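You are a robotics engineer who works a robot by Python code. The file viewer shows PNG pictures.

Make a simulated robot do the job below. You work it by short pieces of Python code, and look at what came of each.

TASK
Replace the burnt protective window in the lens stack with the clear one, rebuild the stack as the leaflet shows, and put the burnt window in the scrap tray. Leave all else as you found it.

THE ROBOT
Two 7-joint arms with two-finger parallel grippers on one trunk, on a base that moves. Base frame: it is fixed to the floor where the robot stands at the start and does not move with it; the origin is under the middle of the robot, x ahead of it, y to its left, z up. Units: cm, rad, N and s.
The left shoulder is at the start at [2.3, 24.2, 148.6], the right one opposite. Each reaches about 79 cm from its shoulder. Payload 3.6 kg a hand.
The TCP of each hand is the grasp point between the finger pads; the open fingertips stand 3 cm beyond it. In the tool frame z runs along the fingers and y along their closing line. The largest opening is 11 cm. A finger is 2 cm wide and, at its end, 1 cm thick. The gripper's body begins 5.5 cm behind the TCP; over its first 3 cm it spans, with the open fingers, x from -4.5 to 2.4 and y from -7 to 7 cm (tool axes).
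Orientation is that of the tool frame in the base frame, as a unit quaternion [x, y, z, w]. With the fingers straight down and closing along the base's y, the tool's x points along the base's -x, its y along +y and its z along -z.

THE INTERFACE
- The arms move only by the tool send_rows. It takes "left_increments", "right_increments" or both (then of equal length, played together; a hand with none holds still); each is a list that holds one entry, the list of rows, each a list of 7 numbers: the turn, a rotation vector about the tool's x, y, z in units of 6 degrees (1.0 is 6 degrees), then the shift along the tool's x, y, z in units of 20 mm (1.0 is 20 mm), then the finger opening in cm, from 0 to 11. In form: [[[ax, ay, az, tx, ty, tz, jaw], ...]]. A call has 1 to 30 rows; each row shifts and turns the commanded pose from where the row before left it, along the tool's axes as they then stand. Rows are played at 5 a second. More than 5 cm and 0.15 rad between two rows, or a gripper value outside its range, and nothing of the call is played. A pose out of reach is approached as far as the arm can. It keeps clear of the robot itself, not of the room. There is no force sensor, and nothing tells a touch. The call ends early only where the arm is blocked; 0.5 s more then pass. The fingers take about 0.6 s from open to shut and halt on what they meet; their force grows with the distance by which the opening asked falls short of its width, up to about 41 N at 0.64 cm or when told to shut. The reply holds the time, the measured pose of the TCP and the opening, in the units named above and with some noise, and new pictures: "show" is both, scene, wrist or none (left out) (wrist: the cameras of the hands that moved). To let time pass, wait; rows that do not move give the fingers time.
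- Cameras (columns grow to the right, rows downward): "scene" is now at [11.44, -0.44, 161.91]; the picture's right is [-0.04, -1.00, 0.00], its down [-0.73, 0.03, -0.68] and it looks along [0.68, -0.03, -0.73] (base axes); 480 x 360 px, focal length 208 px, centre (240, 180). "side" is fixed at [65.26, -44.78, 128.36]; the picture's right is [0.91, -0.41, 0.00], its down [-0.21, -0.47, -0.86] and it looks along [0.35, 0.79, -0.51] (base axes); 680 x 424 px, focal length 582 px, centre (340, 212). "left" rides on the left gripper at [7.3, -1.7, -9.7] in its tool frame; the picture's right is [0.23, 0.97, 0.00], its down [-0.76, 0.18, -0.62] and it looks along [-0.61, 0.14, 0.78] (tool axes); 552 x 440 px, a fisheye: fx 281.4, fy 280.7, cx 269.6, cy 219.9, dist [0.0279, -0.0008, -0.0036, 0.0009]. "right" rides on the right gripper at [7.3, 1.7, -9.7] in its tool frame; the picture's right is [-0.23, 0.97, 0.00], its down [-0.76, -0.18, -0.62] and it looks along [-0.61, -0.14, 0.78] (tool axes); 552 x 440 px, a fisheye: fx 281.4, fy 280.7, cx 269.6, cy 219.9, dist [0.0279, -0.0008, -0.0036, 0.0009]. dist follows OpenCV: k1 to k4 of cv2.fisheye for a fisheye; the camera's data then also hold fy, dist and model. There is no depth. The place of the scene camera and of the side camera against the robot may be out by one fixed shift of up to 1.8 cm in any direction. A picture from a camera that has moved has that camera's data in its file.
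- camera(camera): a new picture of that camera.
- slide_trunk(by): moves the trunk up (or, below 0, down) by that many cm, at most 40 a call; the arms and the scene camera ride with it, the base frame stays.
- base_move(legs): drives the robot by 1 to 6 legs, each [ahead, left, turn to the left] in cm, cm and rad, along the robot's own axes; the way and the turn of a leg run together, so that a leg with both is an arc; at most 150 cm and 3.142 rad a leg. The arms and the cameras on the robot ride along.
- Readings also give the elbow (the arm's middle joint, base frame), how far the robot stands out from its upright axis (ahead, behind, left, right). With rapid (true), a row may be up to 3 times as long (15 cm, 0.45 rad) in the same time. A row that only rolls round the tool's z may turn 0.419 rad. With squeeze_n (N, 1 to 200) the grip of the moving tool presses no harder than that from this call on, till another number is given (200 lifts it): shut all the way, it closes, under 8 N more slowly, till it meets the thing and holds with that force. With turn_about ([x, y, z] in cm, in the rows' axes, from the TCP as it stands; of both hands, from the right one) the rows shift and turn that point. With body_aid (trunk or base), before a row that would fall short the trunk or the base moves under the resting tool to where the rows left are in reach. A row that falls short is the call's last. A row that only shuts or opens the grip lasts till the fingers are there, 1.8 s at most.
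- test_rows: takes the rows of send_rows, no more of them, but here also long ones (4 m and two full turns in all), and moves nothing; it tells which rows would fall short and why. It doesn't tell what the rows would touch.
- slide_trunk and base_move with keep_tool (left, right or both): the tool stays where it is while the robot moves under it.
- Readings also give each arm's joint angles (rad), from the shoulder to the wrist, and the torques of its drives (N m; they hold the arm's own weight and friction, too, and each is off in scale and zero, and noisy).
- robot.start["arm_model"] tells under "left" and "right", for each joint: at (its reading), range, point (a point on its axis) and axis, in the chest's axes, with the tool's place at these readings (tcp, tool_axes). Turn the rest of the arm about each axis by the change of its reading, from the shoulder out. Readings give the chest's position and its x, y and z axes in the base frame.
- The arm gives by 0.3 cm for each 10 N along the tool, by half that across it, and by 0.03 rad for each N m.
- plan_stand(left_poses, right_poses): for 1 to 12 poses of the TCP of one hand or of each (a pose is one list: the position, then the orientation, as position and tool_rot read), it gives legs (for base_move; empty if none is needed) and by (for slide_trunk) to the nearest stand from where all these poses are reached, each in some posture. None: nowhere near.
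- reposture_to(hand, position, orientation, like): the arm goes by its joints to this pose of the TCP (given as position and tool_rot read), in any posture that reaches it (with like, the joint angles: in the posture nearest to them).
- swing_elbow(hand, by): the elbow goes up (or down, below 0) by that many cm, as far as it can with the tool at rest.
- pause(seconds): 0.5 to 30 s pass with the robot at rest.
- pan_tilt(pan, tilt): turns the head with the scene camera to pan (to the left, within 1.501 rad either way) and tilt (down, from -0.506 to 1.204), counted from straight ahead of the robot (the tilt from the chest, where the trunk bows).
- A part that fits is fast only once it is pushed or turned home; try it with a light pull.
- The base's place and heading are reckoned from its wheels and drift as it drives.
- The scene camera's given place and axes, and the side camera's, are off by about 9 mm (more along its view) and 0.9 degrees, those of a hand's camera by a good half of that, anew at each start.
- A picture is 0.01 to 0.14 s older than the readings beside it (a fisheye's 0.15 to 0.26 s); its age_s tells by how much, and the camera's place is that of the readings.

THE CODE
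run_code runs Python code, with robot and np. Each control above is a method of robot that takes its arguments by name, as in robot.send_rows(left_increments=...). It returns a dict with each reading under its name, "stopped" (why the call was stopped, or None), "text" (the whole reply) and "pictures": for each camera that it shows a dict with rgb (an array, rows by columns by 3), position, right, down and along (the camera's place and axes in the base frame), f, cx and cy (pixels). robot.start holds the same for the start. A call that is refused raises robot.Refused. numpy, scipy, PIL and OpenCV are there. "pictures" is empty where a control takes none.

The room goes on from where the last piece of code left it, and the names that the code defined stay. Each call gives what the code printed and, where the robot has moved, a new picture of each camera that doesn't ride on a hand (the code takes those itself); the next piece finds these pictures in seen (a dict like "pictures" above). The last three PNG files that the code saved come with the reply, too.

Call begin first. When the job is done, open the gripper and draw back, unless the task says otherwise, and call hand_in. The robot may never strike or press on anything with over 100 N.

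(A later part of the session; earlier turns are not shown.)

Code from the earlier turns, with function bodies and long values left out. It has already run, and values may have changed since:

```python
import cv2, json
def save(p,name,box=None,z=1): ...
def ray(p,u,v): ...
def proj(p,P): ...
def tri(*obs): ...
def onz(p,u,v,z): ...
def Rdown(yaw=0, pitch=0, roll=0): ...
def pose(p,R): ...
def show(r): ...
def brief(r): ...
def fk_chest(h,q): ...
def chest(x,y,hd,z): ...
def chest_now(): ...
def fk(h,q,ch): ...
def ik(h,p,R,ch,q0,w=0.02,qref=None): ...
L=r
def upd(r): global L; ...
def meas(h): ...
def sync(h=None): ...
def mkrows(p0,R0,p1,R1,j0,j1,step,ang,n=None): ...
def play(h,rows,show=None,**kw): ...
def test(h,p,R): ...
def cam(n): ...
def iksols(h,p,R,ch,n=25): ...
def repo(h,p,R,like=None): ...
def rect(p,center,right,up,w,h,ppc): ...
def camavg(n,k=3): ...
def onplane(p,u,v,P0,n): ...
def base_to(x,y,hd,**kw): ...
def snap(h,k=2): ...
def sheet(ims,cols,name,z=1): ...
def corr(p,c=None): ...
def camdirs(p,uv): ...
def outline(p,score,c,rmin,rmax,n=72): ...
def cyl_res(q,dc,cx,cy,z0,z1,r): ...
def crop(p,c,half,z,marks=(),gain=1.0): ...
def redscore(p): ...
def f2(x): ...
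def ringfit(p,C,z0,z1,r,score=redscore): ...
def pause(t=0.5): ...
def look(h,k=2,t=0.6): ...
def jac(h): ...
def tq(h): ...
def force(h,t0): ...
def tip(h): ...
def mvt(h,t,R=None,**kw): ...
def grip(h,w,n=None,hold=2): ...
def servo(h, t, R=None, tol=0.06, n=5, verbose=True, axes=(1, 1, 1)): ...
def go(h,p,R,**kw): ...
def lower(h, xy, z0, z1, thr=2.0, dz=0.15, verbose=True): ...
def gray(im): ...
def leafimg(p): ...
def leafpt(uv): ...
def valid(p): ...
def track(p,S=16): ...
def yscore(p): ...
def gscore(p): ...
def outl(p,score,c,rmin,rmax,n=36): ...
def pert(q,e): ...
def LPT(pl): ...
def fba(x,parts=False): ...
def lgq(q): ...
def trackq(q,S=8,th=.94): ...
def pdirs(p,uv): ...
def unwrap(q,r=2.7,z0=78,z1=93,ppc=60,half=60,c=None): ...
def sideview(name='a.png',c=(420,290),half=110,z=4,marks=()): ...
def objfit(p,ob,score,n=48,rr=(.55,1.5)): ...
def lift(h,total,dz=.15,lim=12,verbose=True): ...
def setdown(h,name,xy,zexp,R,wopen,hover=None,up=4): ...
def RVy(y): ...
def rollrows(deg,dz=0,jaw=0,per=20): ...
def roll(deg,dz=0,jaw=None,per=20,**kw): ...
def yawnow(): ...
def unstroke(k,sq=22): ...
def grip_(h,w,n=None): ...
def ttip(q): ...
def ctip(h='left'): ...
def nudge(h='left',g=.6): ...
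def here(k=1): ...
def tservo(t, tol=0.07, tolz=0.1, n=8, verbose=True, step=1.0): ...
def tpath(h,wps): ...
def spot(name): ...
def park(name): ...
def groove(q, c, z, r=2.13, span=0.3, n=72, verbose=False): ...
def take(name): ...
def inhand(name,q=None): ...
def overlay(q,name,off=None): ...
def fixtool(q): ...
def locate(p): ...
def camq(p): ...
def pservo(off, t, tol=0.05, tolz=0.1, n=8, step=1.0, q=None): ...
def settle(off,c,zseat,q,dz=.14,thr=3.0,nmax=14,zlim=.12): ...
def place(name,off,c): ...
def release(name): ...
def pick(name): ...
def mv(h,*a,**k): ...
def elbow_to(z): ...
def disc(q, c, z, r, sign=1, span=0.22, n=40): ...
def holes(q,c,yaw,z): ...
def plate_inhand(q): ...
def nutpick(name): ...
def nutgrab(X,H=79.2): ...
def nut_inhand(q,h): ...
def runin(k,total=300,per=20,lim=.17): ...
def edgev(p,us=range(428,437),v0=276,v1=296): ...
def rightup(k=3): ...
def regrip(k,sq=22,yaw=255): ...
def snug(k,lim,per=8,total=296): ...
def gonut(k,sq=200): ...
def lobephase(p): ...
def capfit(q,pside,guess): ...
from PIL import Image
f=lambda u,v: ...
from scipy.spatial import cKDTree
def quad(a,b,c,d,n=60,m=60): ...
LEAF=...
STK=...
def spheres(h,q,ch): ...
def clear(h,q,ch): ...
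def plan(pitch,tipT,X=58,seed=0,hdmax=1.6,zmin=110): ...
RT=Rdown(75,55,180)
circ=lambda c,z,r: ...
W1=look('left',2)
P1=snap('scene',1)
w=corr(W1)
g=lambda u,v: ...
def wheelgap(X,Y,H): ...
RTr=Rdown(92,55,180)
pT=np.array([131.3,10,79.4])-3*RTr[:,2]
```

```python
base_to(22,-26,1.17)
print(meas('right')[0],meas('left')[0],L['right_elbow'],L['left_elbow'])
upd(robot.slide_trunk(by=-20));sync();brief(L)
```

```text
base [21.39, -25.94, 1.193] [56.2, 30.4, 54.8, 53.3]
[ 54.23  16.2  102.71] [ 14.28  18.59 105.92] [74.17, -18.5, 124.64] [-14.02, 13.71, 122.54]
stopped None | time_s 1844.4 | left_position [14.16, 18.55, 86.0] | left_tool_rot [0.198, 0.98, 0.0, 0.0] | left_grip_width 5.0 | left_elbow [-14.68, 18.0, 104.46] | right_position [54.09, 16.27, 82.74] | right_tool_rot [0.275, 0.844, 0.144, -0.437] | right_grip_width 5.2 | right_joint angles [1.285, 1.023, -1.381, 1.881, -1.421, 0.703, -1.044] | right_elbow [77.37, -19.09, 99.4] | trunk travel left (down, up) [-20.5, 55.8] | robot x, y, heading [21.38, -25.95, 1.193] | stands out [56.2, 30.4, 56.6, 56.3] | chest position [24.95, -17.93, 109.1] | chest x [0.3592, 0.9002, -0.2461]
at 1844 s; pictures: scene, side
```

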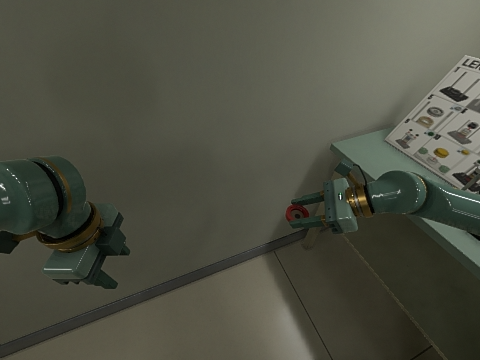

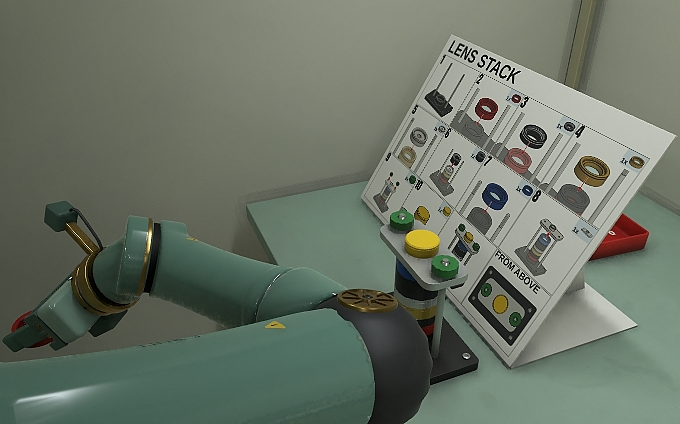

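```python
print(tip('right'),np.degrees(np.arctan2(*meas('right')[1][1::-1,2])))
qq=np.array(L['right_joint angles']);ch=chest_now()
WP=[([56,15,90],140),([62,10,95],130),([69,1,97],118),([75,-10,97],105),([80,-20,97],92),([84,-26,97],85)]
for t_,yaw in WP:
    R_=Rdown(yaw,55,180);qq,e=ik('right',np.array(t_)-3*R_[:,2],R_,ch,qq);c,S_,a,B,pts=clear('right',qq,ch)
    print(t_,qq.round(2),'e %.2f'%e,'el',pts[3].round(0),'clear %.1f'%c.min())
print(tpath('right',[(t_,Rdown(y_,55,180)) for t_,y_ in WP]))
```

```text
[52.114 17.721 81.011] 143.7148116009577
[56, 15, 90] [ 1.41  1.22 -1.3   2.04 -1.38  0.83 -0.94] e 0.00 el [ 79. -24. 104.] clear 14.1
[62, 10, 95] [ 1.46  1.51 -1.24  2.17 -1.29  0.84 -0.89] e 0.00 el [ 79. -32. 108.] clear 17.3
[69, 1, 97] [ 1.57  1.92 -1.35  2.25 -1.07  0.86 -1.08] e 0.00 el [ 73. -44. 111.] clear 13.6
[75, -10, 97] [ 1.68  2.32 -1.49  2.23 -0.98  1.   -1.33] e 0.00 el [ 64. -52. 111.] clear 13.4
[80, -20, 97] [ 2.3   2.55 -1.54  2.1  -1.55  1.64 -1.31] e 0.00 el [ 59. -52.  98.] clear 20.4
[84, -26, 97] [ 2.62  2.55 -1.44  1.92 -1.98  2.12 -1.5 ] e 0.00 el [ 60. -48.  92.] clear 25.6
every row is in reach
at 1844 s; pictures: scene, side
```

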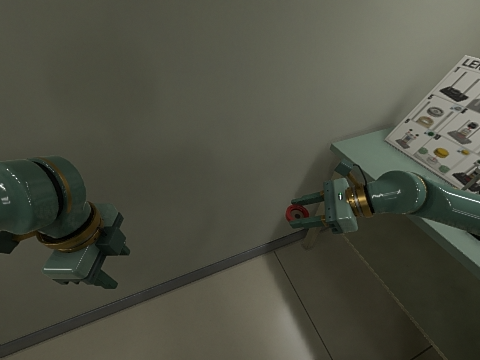

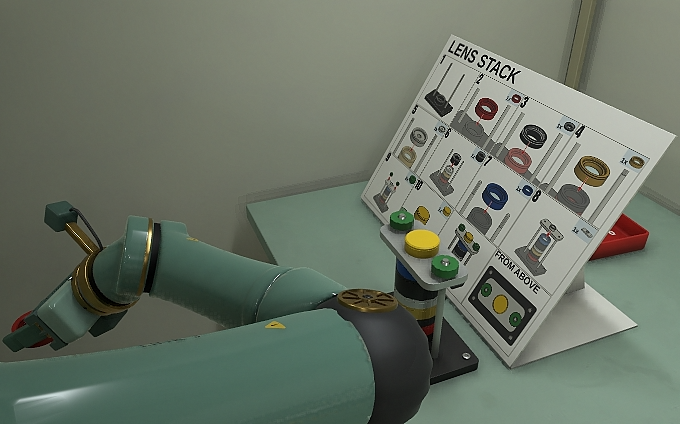

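```python
r=upd(robot.pan_tilt(pan=1.5,tilt=0.45));pause();P1=snap('scene',1)
r=upd(robot.pan_tilt(pan=-0.9,tilt=0.55))
Image.fromarray(P1['rgb']).resize((960,720),Image.LANCZOS).save('a.png')
qq=np.array(L['right_joint angles']);ch=chest_now();ch=(ch[0]+[-13,0,0],ch[1])
WP=[([46,16,86],138),([55,11,90],125),([65,4,92],110),([73,-4,92],97),([79,-11,92],87),([82.4,-17,92],80)]
for t_,yaw in WP:
    R_=Rdown(yaw,55,180);qq,e=ik('right',np.array(t_)-3*R_[:,2],R_,ch,qq);c,S_,a,B,pts=clear('right',qq,ch)
    print(t_,qq.round(2),'e %.2f'%e,'el',pts[3].round(0),'clear %.1f'%c.min())
```

```text
[46, 16, 86] [ 1.33  1.21 -1.3   1.92 -1.31  0.79 -1.09] e 0.00 el [ 66. -24. 103.] clear 23.9
[55, 11, 90] [ 1.34  1.51 -1.27  2.   -1.16  0.76 -1.1 ] e 0.00 el [ 66. -32. 107.] clear 23.1
[65, 4, 92] [ 1.4   1.79 -1.36  1.96 -0.94  0.74 -1.23] e 0.00 el [ 63. -40. 111.] clear 15.9
[73, -4, 92] [ 1.5   1.99 -1.51  1.87 -0.81  0.77 -1.38] e 0.00 el [ 59. -45. 112.] clear 11.0
[79, -11, 92] [ 1.55  2.09 -1.59  1.73 -0.76  0.83 -1.47] e 0.00 el [ 57. -47. 112.] clear 12.2
[82.4, -17, 92] [ 1.59  2.17 -1.64  1.63 -0.73  0.89 -1.53] e 0.00 el [ 55. -49. 112.] clear 16.6
at 1849 s; pictures: scene, side, a.png
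```

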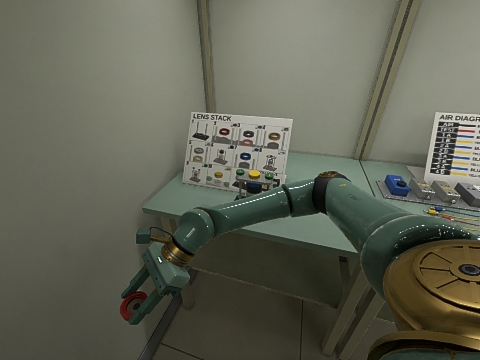

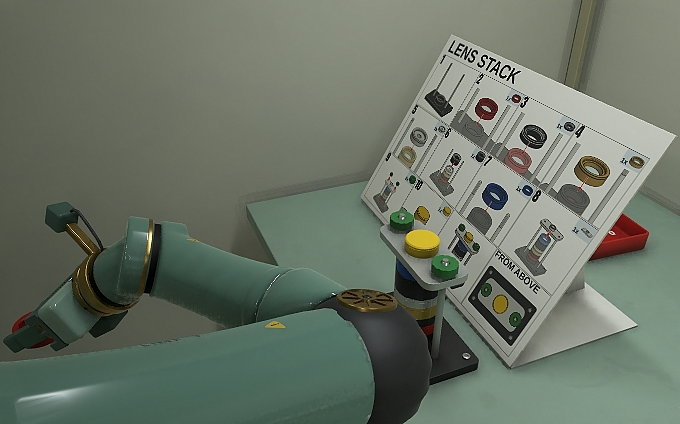

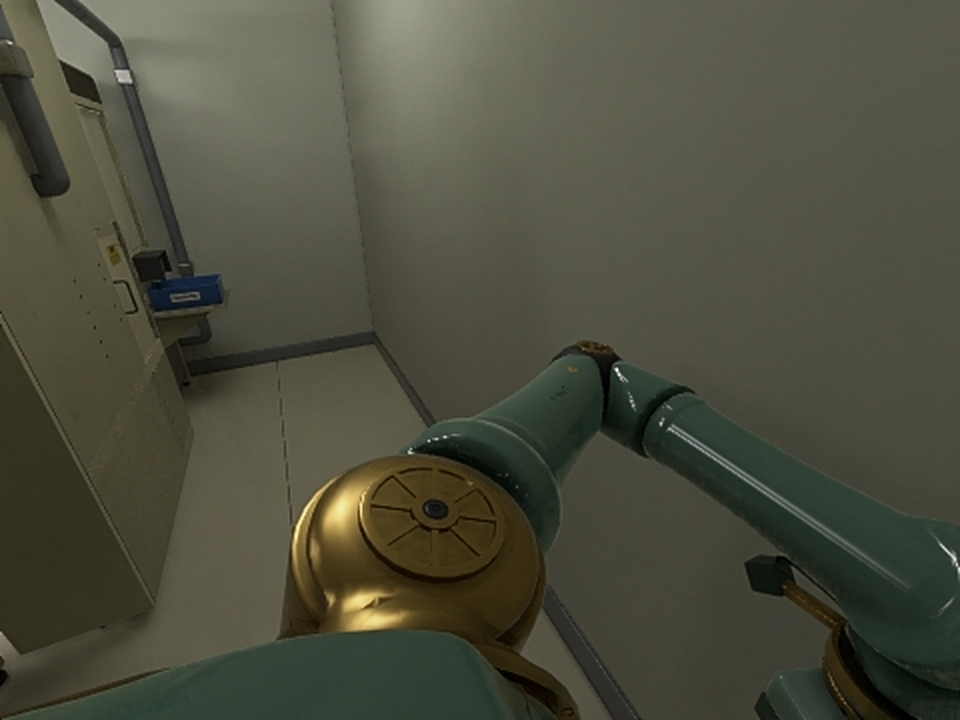

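```python
cs=[onz(P1,u/2,v/2,0) for u,v in[(152,610),(20,655),(195,440)]];print(cs)
cab=cs[0];print('dist',np.hypot(cab[0]-8.4,cab[1]+26))
def state():
    c,S_,a,B,pts=clear('right',np.array(L['right_joint angles']),chest_now())
    print('tip',tip('right').round(1),'q',np.round(L['right_joint angles'],2),'el',np.round(L['right_elbow']),'clear arm %.1f hand %.1f'%(c[:15].min(),c[15:].min()),'low %.1f'%(S_[:15,2]-S_[:15,3]).min(),'w',L['right_grip_width']);return c
if max(cs[0][0],cs[1][0])<-45:
    base_to(8.4,-26,L['robot x, y, heading'][2]);state()
    for t_,yaw in WP:
        R_=Rdown(yaw,55,180)
        if go('right',np.array(t_)-3*R_[:,2],R_,quiet=True,step=2.0) is None:break
        if state().min()<6:break
```

```text
[array([-103.333,  -64.978,    0.   ]), array([-103.875,  -95.886,    0.   ]), array([-198.889,  -63.197,    0.   ])]
dist 118.33655387366748
base [8.45, -25.9, 1.196] [56.3, 31.4, 56.4, 56.4]
tip [39.4 17.8 80.8] q [ 1.28  1.02 -1.38  1.88 -1.42  0.7  -1.05] el [ 65. -19. 100.] clear arm 22.8 hand 34.9 low 88.9 w 5.2
tip [45.8 15.9 86.1] q [ 1.31  1.21 -1.28  1.93 -1.31  0.79 -1.1 ] el [ 66. -24. 103.] clear arm 23.9 hand 29.5 low 94.0 w 5.2
tip [55.  11.1 90.1] q [ 1.28  1.51 -1.2   2.   -1.17  0.76 -1.1 ] el [ 66. -32. 108.] clear arm 23.2 hand 23.1 low 98.1 w 5.2
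tip [64.9  4.  92.1] q [ 1.3   1.81 -1.27  1.97 -0.9   0.72 -1.25] el [ 62. -40. 111.] clear arm 19.4 hand 16.1 low 100.2 w 5.2
tip [72.7 -3.9 92.1] q [ 1.37  2.   -1.43  1.88 -0.71  0.74 -1.44] el [ 59. -44. 113.] clear arm 19.8 hand 11.2 low 100.1 w 5.2
tip [ 79.  -11.   92.1] q [ 1.47  2.09 -1.56  1.74 -0.67  0.81 -1.52] el [ 57. -47. 113.] clear arm 22.9 hand 12.2 low 100.0 w 5.2
tip [ 82.3 -17.   92. ] q [ 1.51  2.17 -1.62  1.64 -0.63  0.86 -1.59] el [ 55. -49. 113.] clear arm 27.0 hand 16.7 low 100.0 w 5.2
at 1860 s; pictures: scene, side
```

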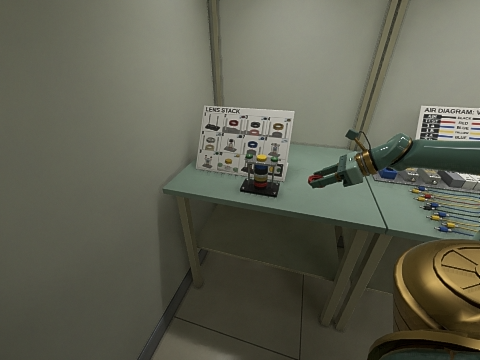

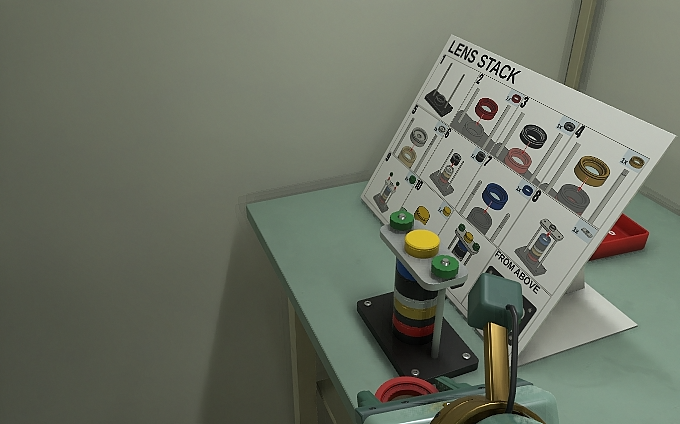

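```python
H=L['robot x, y, heading'][2]
base_to(12,-34,H);state()
base_to(40,-34,L['robot x, y, heading'][2]);state()
T2=look('right',3);q2=corr(T2)
TRAY=np.array([[125.1,4.4,80.5],[136.7,3.85,80.5],[138.1,18.6,80.5],[126.5,19.6,80.5]])
LM=np.r_[TRAY,[[121.85,-8.55,78.1],[117.4,-8.9,104.4],[94.73,.31,92.4],[102.5,-9.3,78]]]
im=cv2.resize(T2['rgb'],None,fx=3,fy=3,interpolation=cv2.INTER_CUBIC)
for u,v in proj(q2,LM):cv2.circle(im,(int((u+.5)*3),int((v+.5)*3)),4,(0,255,255),-1)
save(im,'b.png')
```

```text
base [12.03, -34.02, 1.192] [44.6, 31.8, 56.5, 74.2]
tip [ 85.5 -25.   92.1] q [ 1.51  2.17 -1.62  1.64 -0.63  0.86 -1.59] el [ 59. -57. 113.] clear arm 33.1 hand 23.6 low 99.9 w 5.2
base [39.28, -34.16, 1.183] [44.6, 32.3, 56.5, 74.2]
tip [113.1 -25.3  92. ] q [ 1.51  2.17 -1.62  1.64 -0.63  0.86 -1.59] el [ 86. -57. 113.] clear arm 29.2 hand 19.2 low 99.9 w 5.2
at 1865 s; pictures: scene, side, b.png
```

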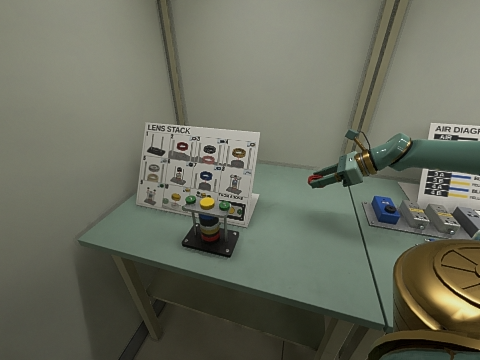

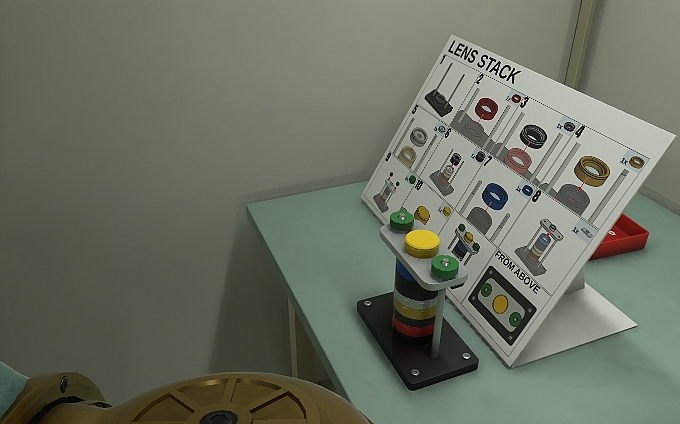

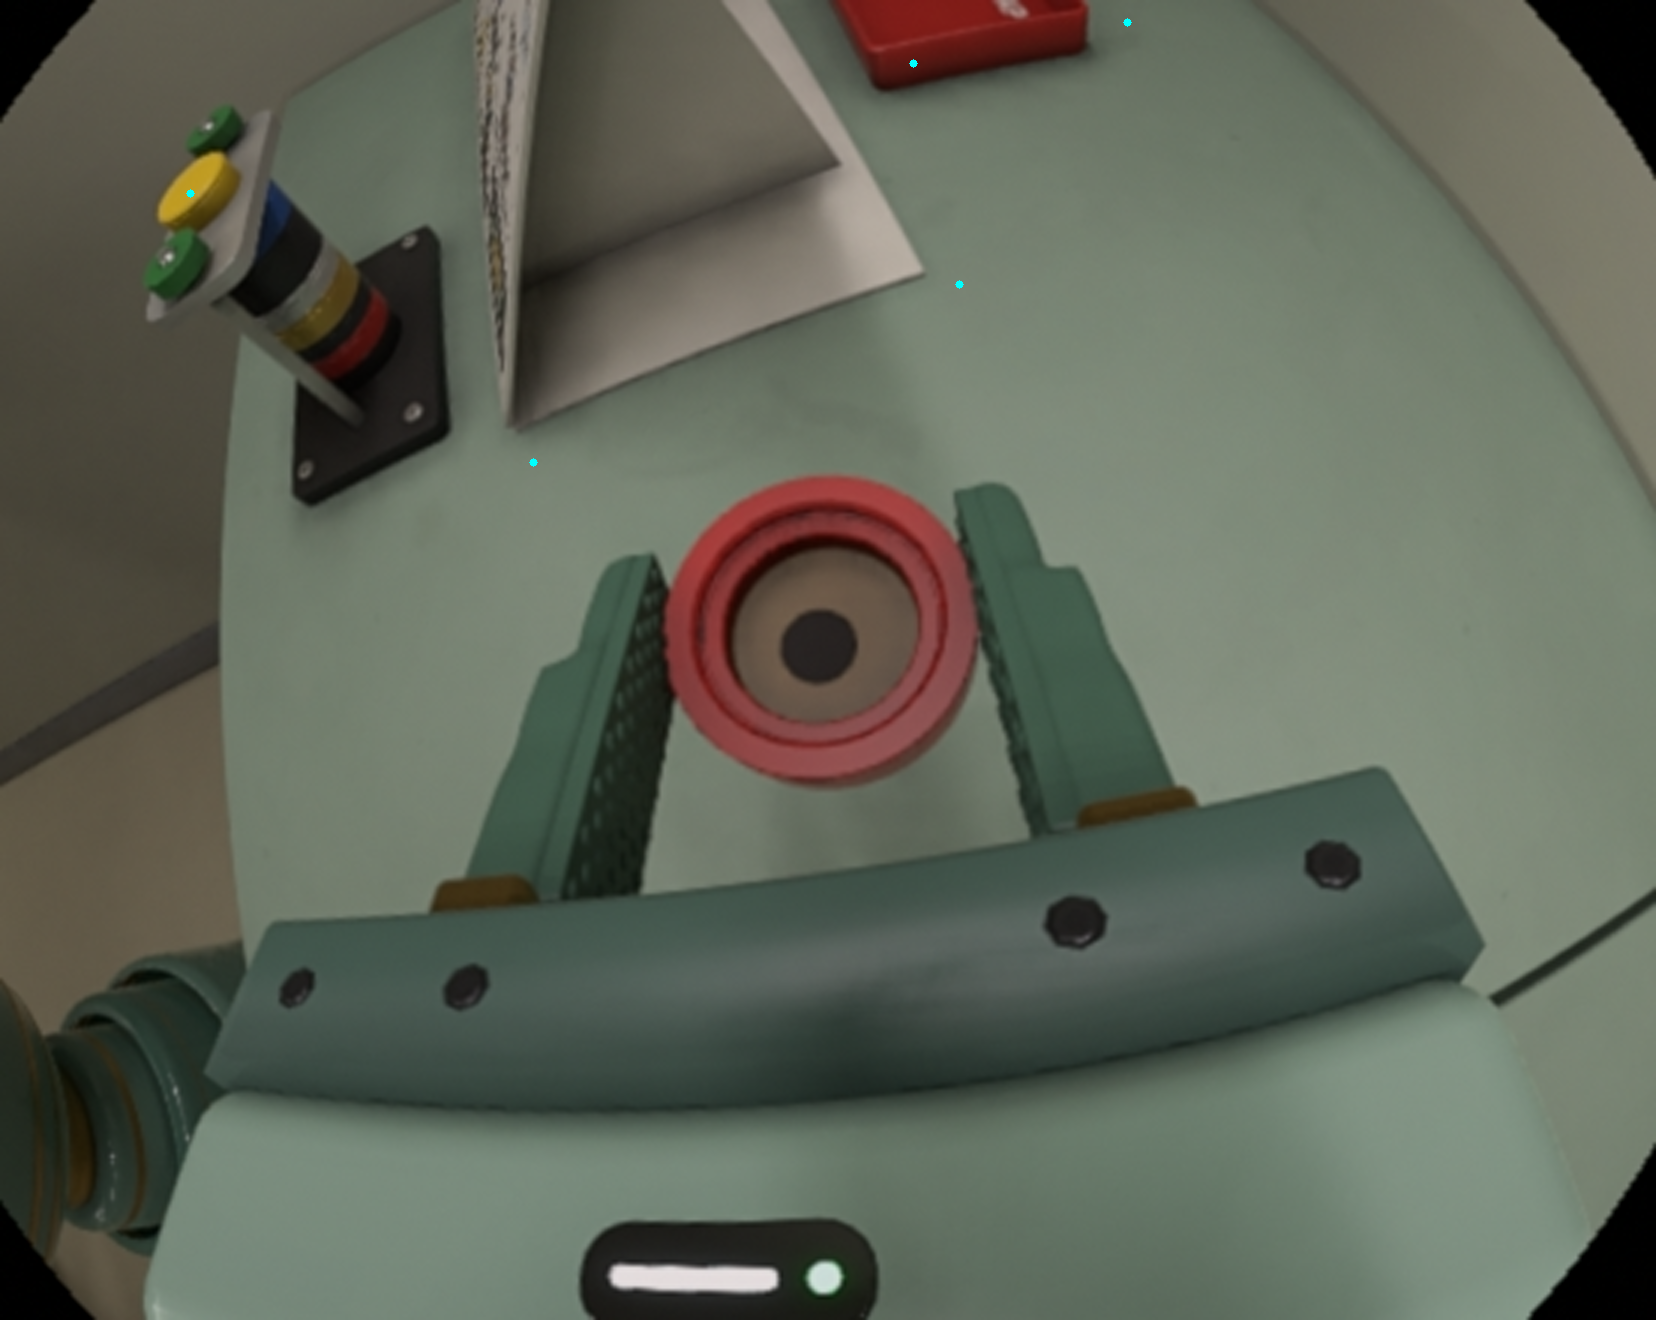

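```python
def rigid(A,B):
    A=np.array(A)[:,:2];B=np.array(B)[:,:2];a=A.mean(0);b=B.mean(0);M=(B-b).T@(A-a);th=np.arctan2(M[1,0]-M[0,1],M[0,0]+M[1,1])
    R=np.array([[np.cos(th),-np.sin(th)],[np.sin(th),np.cos(th)]]);t=b-R@a;return th,R,t,(A@R.T+t-B)
obs=[((872,53),[125.1,4.4,80.5]),((1087,8),[136.7,3.85,80.5]),((925,272),[121.85,-8.55,78.1]),((197,189),[94.73,.31,92.4]),((841,165),[121,-.47,78.3])]
A=[P for uv,P in obs];Bp=[onz(q2,*f(*uv),P[2]) for uv,P in obs]
print(np.array(Bp));dth,dR,dt,res_=rigid(A,Bp);print(dth,res_)
W=lambda P:np.r_[dR@np.array(P[:2])+dt,P[2:]]
print('stand',W([57,-26]),'leg',W([88,-37]),'tray',W([131.3,10]))
print('leaf bottom',onz(q2,*f(512,428),78.1),W([102.5,-9.3]))
```

```text
[[123.636   6.29   80.5  ]
 [135.475   5.848  80.5  ]
 [120.825  -7.311  78.1  ]
 [ 95.132   0.249  92.4  ]
 [119.81    0.906  78.3  ]]
0.0501486052851775 [[ 0.332 -0.346]
 [ 0.106  0.129]
 [ 0.546  0.159]
 [-1.291  0.089]
 [ 0.307 -0.031]]
stand [ 57.477 -27.831] leg [ 88.99  -37.263] tray [129.879  11.848]
leaf bottom [101.809  -7.083  78.1  ] [102.083  -8.871]
at 1865 s; pictures: none, as the robot has not moved
```

```python
base_to(50,-27.5,L['robot x, y, heading'][2]);print(L['stopped']);state()
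T3=look('right',3);q3=corr(T3)
im=cv2.resize(T3['rgb'],None,fx=3,fy=3,interpolation=cv2.INTER_CUBIC)
for u,v in proj(q3,LM+[-1,1.5,0]):cv2.circle(im,(int((u+.5)*3),int((v+.5)*3)),4,(0,255,255),-1)
save(im,'b.png')
```

```text
base [49.82, -27.64, 1.182] [44.6, 31.6, 56.5, 74.2]
None
tip [123.5 -18.8  92. ] q [ 1.51  2.17 -1.62  1.64 -0.63  0.86 -1.59] el [ 96. -51. 113.] clear arm 21.8 hand 13.8 low 100.0 w 5.2
at 1867 s; pictures: scene, side, b.png
```

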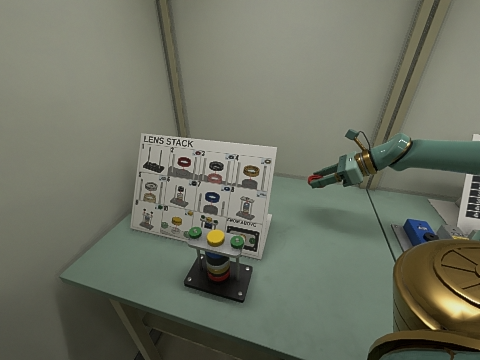

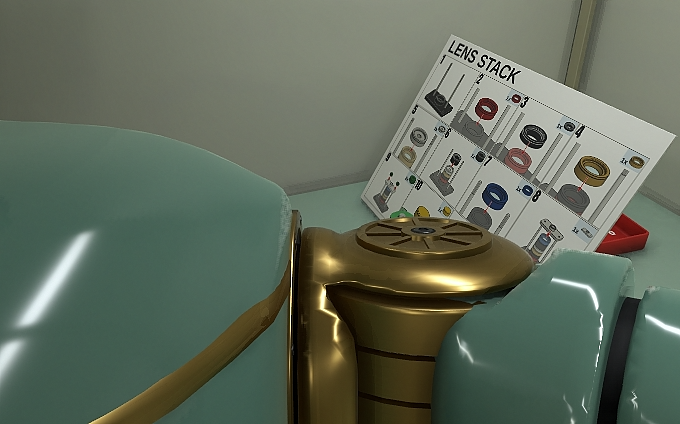

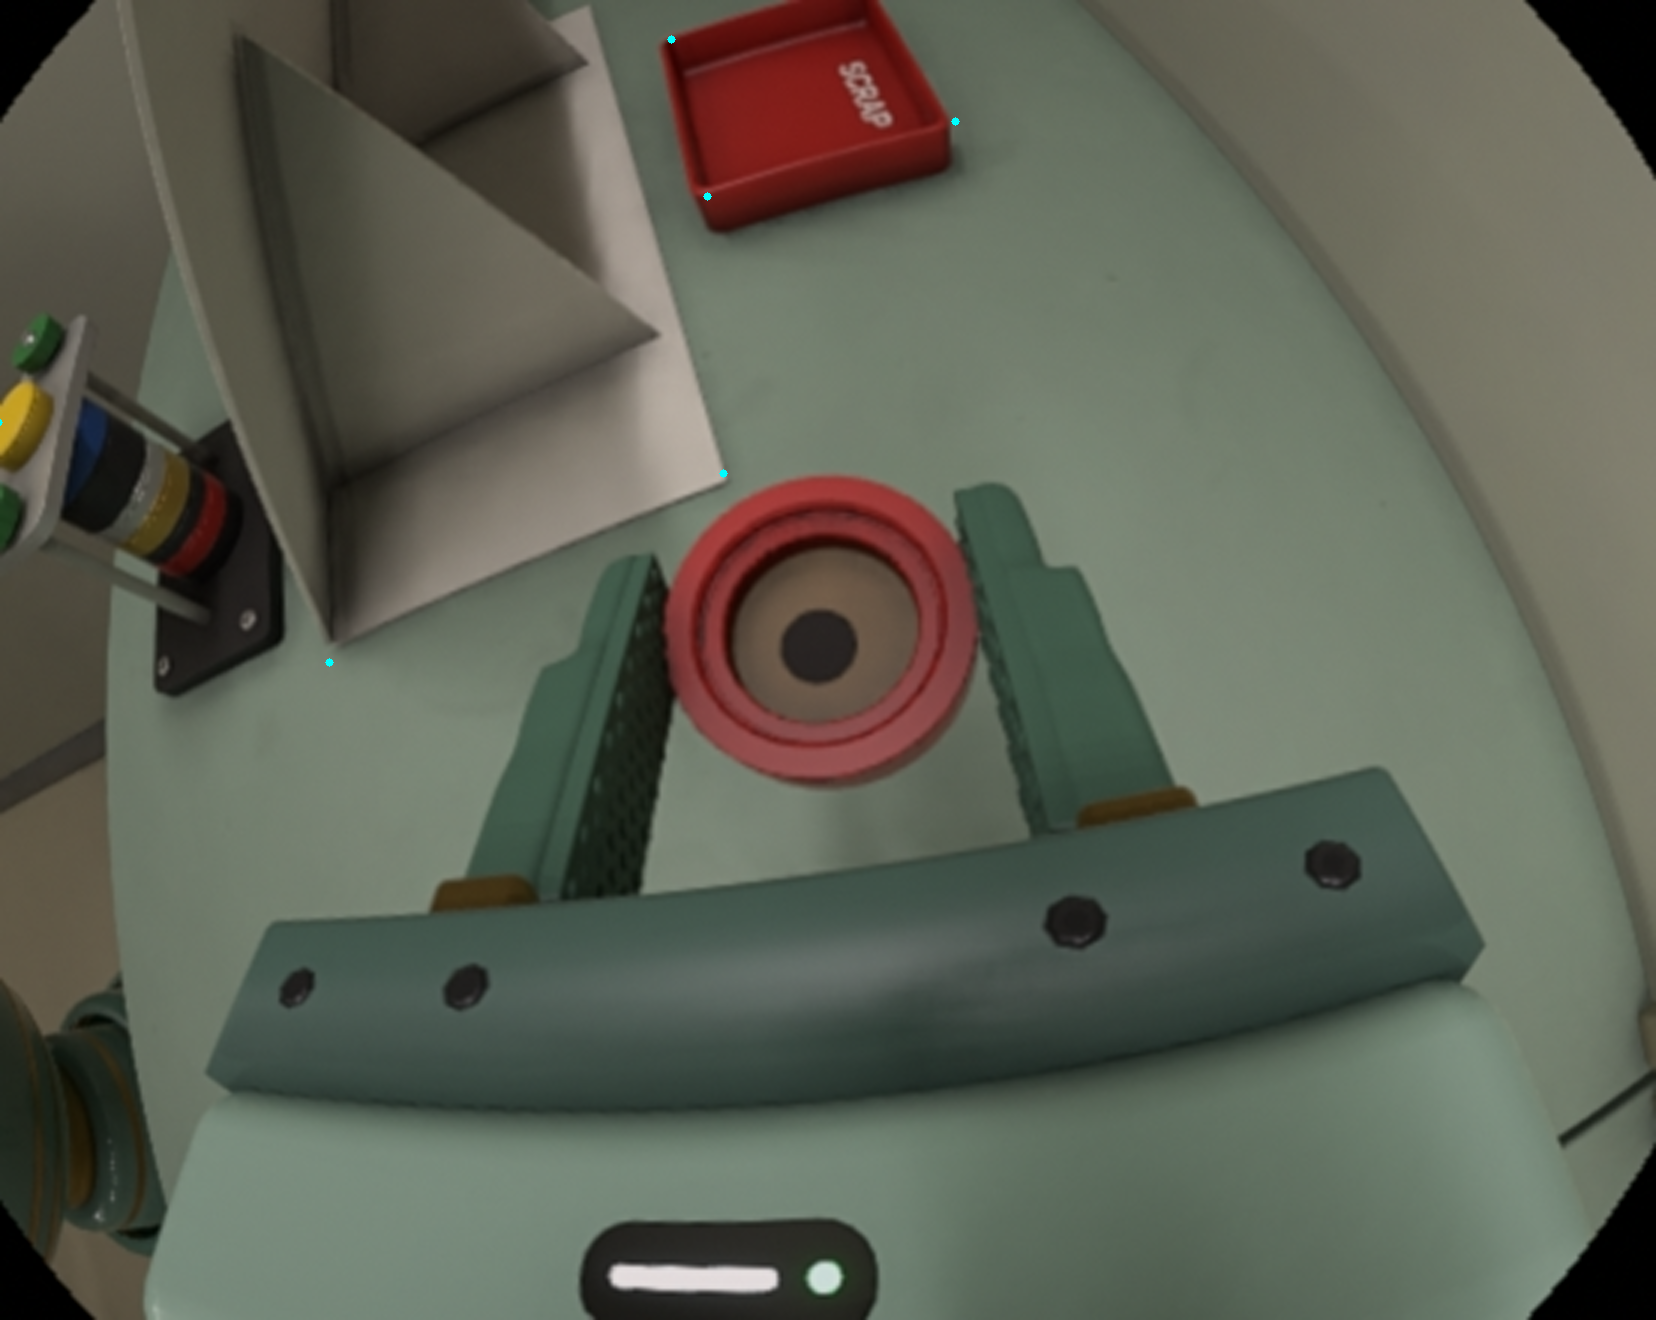

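```python
base_to(56,-25,L['robot x, y, heading'][2]);print(L['stopped'])
OBS=cKDTree(np.r_[LEAF+[-.6,1.2,0],STK]);state()
T4=look('right',3);q4=corr(T4)
im=cv2.resize(T4['rgb'],None,fx=3,fy=3,interpolation=cv2.INTER_CUBIC)
for u,v in proj(q4,LM+[-1.2,1.5,0]):cv2.circle(im,(int((u+.5)*3),int((v+.5)*3)),4,(0,255,255),-1)
save(im,'b.png')
qq=np.array(L['right_joint angles']);ch=chest_now()
WP=[([130.5,-11,89],86),([130.8,-5,86.5],91),([130.8,1,85],94),([130.5,6,84.5],94),([130.2,11.5,84],93),([130.2,11.5,79.4],93)]
for t_,yaw in WP:
    R_=Rdown(yaw,55,180);qq,e=ik('right',np.array(t_)-3*R_[:,2],R_,ch,qq);c,S_,a,B,pts=clear('right',qq,ch)
    print(t_,qq.round(2),'e %.2f'%e,'el',pts[3].round(0),'clear arm %.1f hand %.1f'%(c[:15].min(),c[15:].min()))
print(tpath('right',[(t_,Rdown(y_,55,180)) for t_,y_ in WP]))
```

```text
base [56.39, -24.88, 1.184] [44.6, 29.5, 56.5, 74.2]
None
tip [129.8 -16.   92. ] q [ 1.51  2.17 -1.62  1.64 -0.63  0.86 -1.59] el [103. -48. 113.] clear arm 17.0 hand 14.7 low 99.9 w 5.2
[130.5, -11, 89] [ 1.54  1.99 -1.68  1.52 -0.62  0.88 -1.68] e 0.00 el [106. -44. 111.] clear arm 17.1 hand 13.3
[130.8, -5, 86.5] [ 1.55  1.8  -1.71  1.41 -0.59  0.88 -1.72] e 0.00 el [110. -39. 110.] clear arm 15.7 hand 12.2
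[130.8, 1, 85] [ 1.55  1.63 -1.71  1.3  -0.59  0.86 -1.71] e 0.00 el [112. -35. 108.] clear arm 11.9 hand 10.5
[130.5, 6, 84.5] [ 1.57  1.52 -1.71  1.26 -0.62  0.8  -1.62] e 0.00 el [113. -31. 107.] clear arm 8.6 hand 7.6
[130.2, 11.5, 84] [ 1.59  1.38 -1.72  1.19 -0.64  0.72 -1.51] e 0.00 el [114. -27. 106.] clear arm 5.0 hand 6.1
[130.2, 11.5, 79.4] [ 1.43  1.32 -1.66  1.1  -0.47  0.7  -1.69] e 0.00 el [113. -26. 104.] clear arm 5.5 hand 4.5
every row is in reach
at 1869 s; pictures: scene, side, b.png
```

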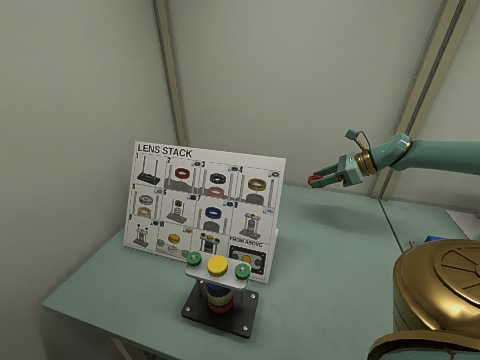

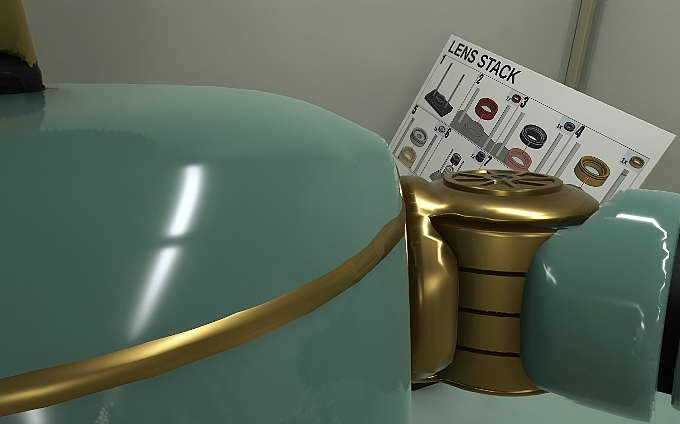

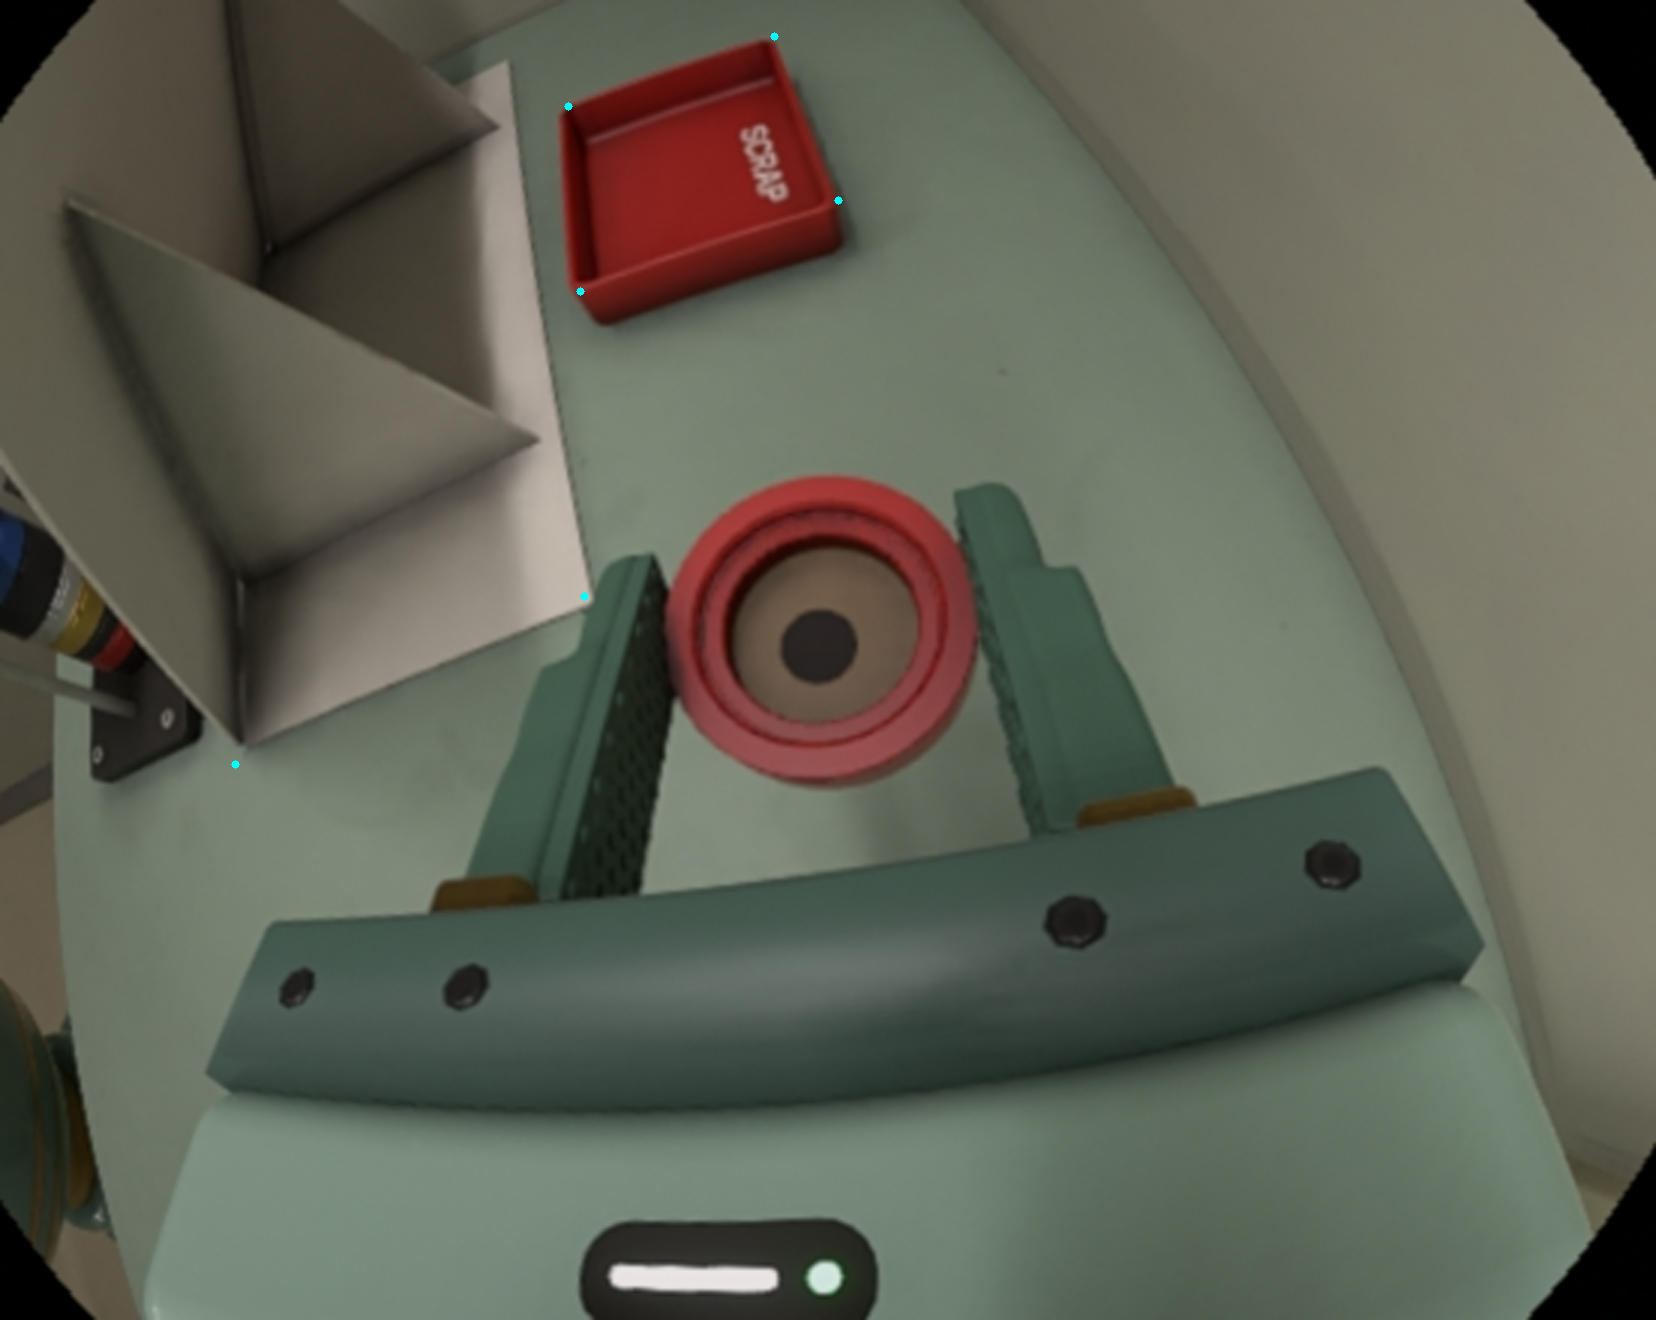

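```python
for t_,yaw in WP[:3]:
    R_=Rdown(yaw,55,180)
    if go('right',np.array(t_)-3*R_[:,2],R_,quiet=True,step=1.2) is None:break
    if state().min()<6:break
T5=look('right',3);q5=corr(T5)
im=cv2.resize(T5['rgb'],None,fx=3,fy=3,interpolation=cv2.INTER_CUBIC)
for u,v in proj(q5,LM+[-1.2,1.5,0]):cv2.circle(im,(int((u+.5)*3),int((v+.5)*3)),4,(0,255,255),-1)
save(im,'b.png')
P=snap('scene',2);save(crop(P,(300,190),90,5),'a.png')
```

```text
tip [130.4 -11.   89.1] q [ 1.54  1.99 -1.67  1.53 -0.62  0.88 -1.67] el [106. -44. 111.] clear arm 17.0 hand 13.0 low 97.2 w 5.2
tip [131.   -5.1  86.5] q [ 1.54  1.8  -1.7   1.41 -0.6   0.88 -1.72] el [110. -40. 110.] clear arm 15.7 hand 12.1 low 94.6 w 5.2
tip [130.7   1.   85.2] q [ 1.52  1.64 -1.68  1.32 -0.6   0.84 -1.69] el [112. -35. 108.] clear arm 11.8 hand 10.4 low 93.2 w 5.2
at 1874 s; pictures: scene, side, b.png, a.png
```

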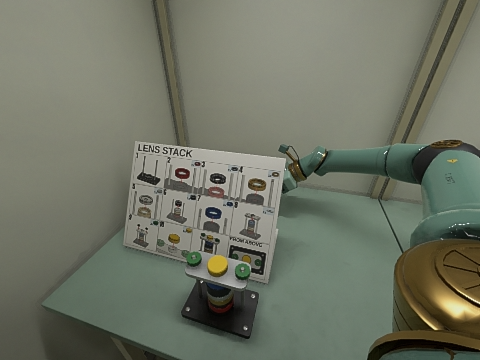

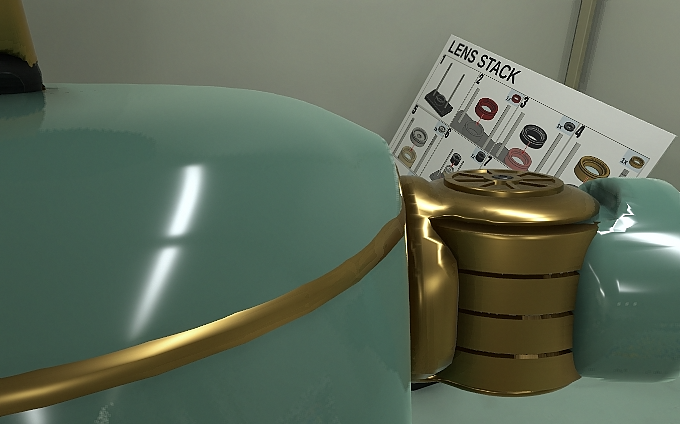

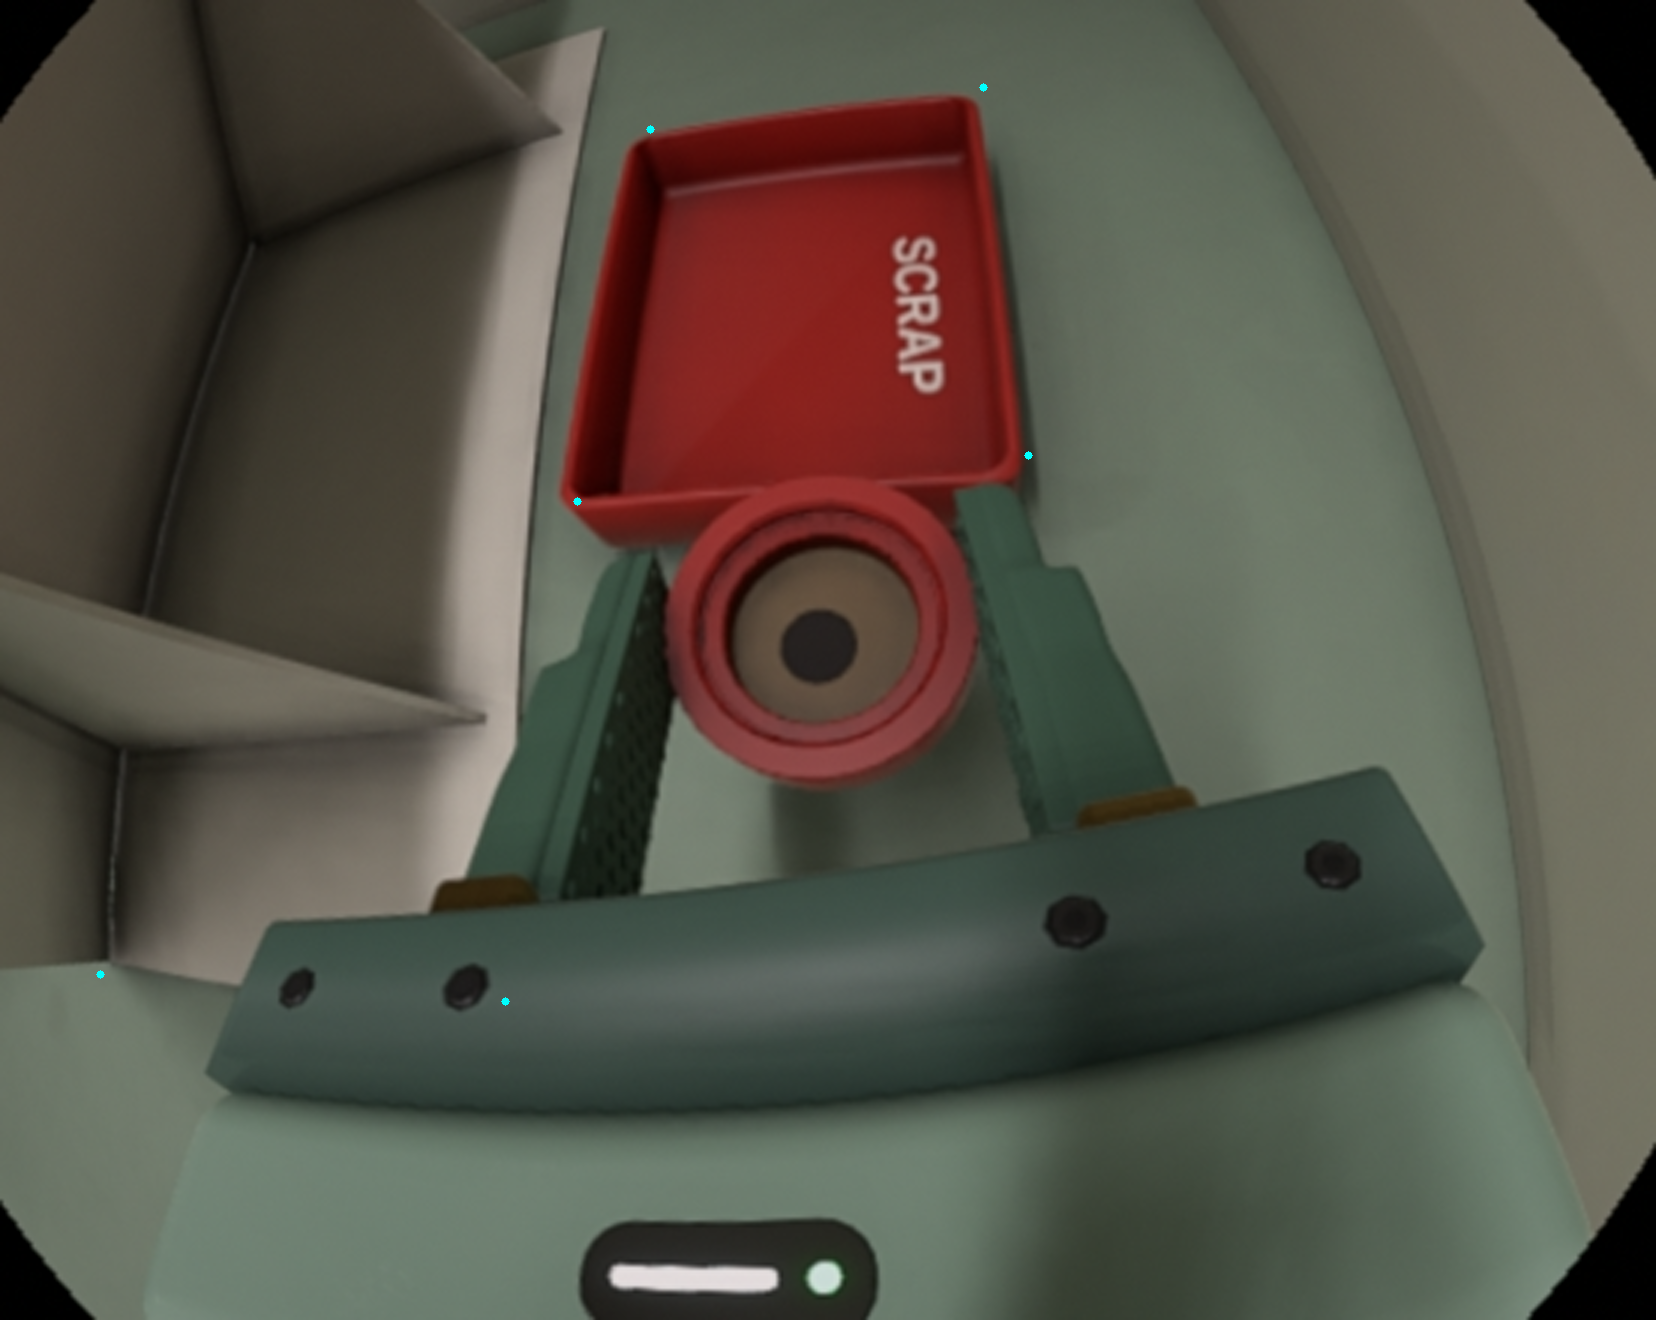

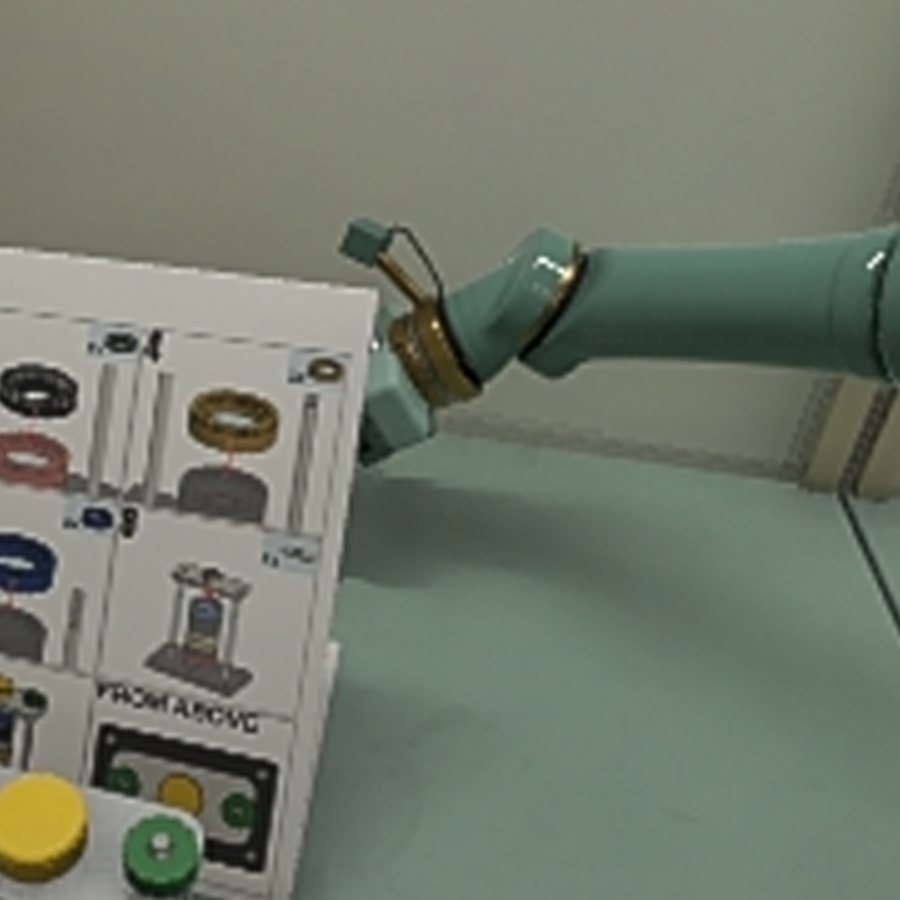

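```python
C4=[(574,288),(838,205),(773,41),(561,113)];C5=[(563,506),(1020,470),(975,97),(632,139)]
TR=[]
for a,b in zip(C4,C5):
    X,e=tri((q4,*f(*a)),(q5,*f(*b)));TR.append(X);print(X,e)
print('strut',tri((q4,*f(541,438)),(q5,*f(487,717))),'strut far',tri((q4,*f(499,126)),(q5,*f(563,131))),'foot far',tri((q4,*f(510,62)),(q5,*f(605,28))))
print('bottom corner',tri((q4,*f(603,326)),(q5,*f(612,548))))
TR=np.array(TR);print(TR.mean(0),np.degrees(np.arctan2(*((TR[2]+TR[3]-TR[0]-TR[1])[1::-1]))))
```

```text
[123.898   5.332  81.319] [0.01, 0.01]
[135.302   4.87   80.633] [0.08, 0.08]
[136.588  19.464  80.584] [0.07, 0.07]
[124.865  20.116  80.896] [0.06, 0.06]
strut (array([120.199,   0.826,  78.343]), [0.01, 0.01]) strut far (array([120.599,  25.263,  78.827]), [0.09, 0.09]) foot far (array([121.782,  33.03 ,  78.891]), [0.02, 0.02])
bottom corner (array([124.049,   5.377,  78.466]), [0.01, 0.01])
[130.163  12.445  80.858] 85.6146230623593
at 1874 s; pictures: none, as the robot has not moved
```

```python
RTr=Rdown(90,55,180)
for t_ in([130.4,6,84.3],[130.2,9,83.8],[130.1,11.7,83.3]):
    if go('right',np.array(t_)-3*RTr[:,2],RTr,quiet=True,step=1.0) is None:break
    if state().min()<3:break
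T6=look('right',3);q6=corr(T6)
im=cv2.resize(T6['rgb'],None,fx=2,fy=2,interpolation=cv2.INTER_CUBIC)
for u,v in proj(q6,TR):cv2.circle(im,(int((u+.5)*2),int((v+.5)*2)),4,(0,255,255),-1)
for u,v in proj(q6,circ(tip('right')[:2]-[0,1],79.9,2.6)):cv2.circle(im,(int((u+.5)*2),int((v+.5)*2)),1,(255,255,0),-1)
save(im,'b.png')
P=snap('scene',2);save(crop(P,(300,190),90,5),'a.png')
```

```text
tip [130.4   5.8  84.4] q [ 1.51  1.55 -1.65  1.35 -0.63  0.67 -1.49] el [113. -33. 107.] clear arm 8.3 hand 6.7 low 92.4 w 5.2
tip [130.3   8.8  83.8] q [ 1.51  1.47 -1.64  1.3  -0.65  0.64 -1.45] el [113. -30. 106.] clear arm 6.5 hand 5.6 low 91.7 w 5.2
tip [130.1  11.7  83.4] q [ 1.51  1.4  -1.63  1.25 -0.67  0.62 -1.4 ] el [113. -28. 106.] clear arm 4.9 hand 5.2 low 91.3 w 5.2
at 1879 s; pictures: scene, side, b.png, a.png
```

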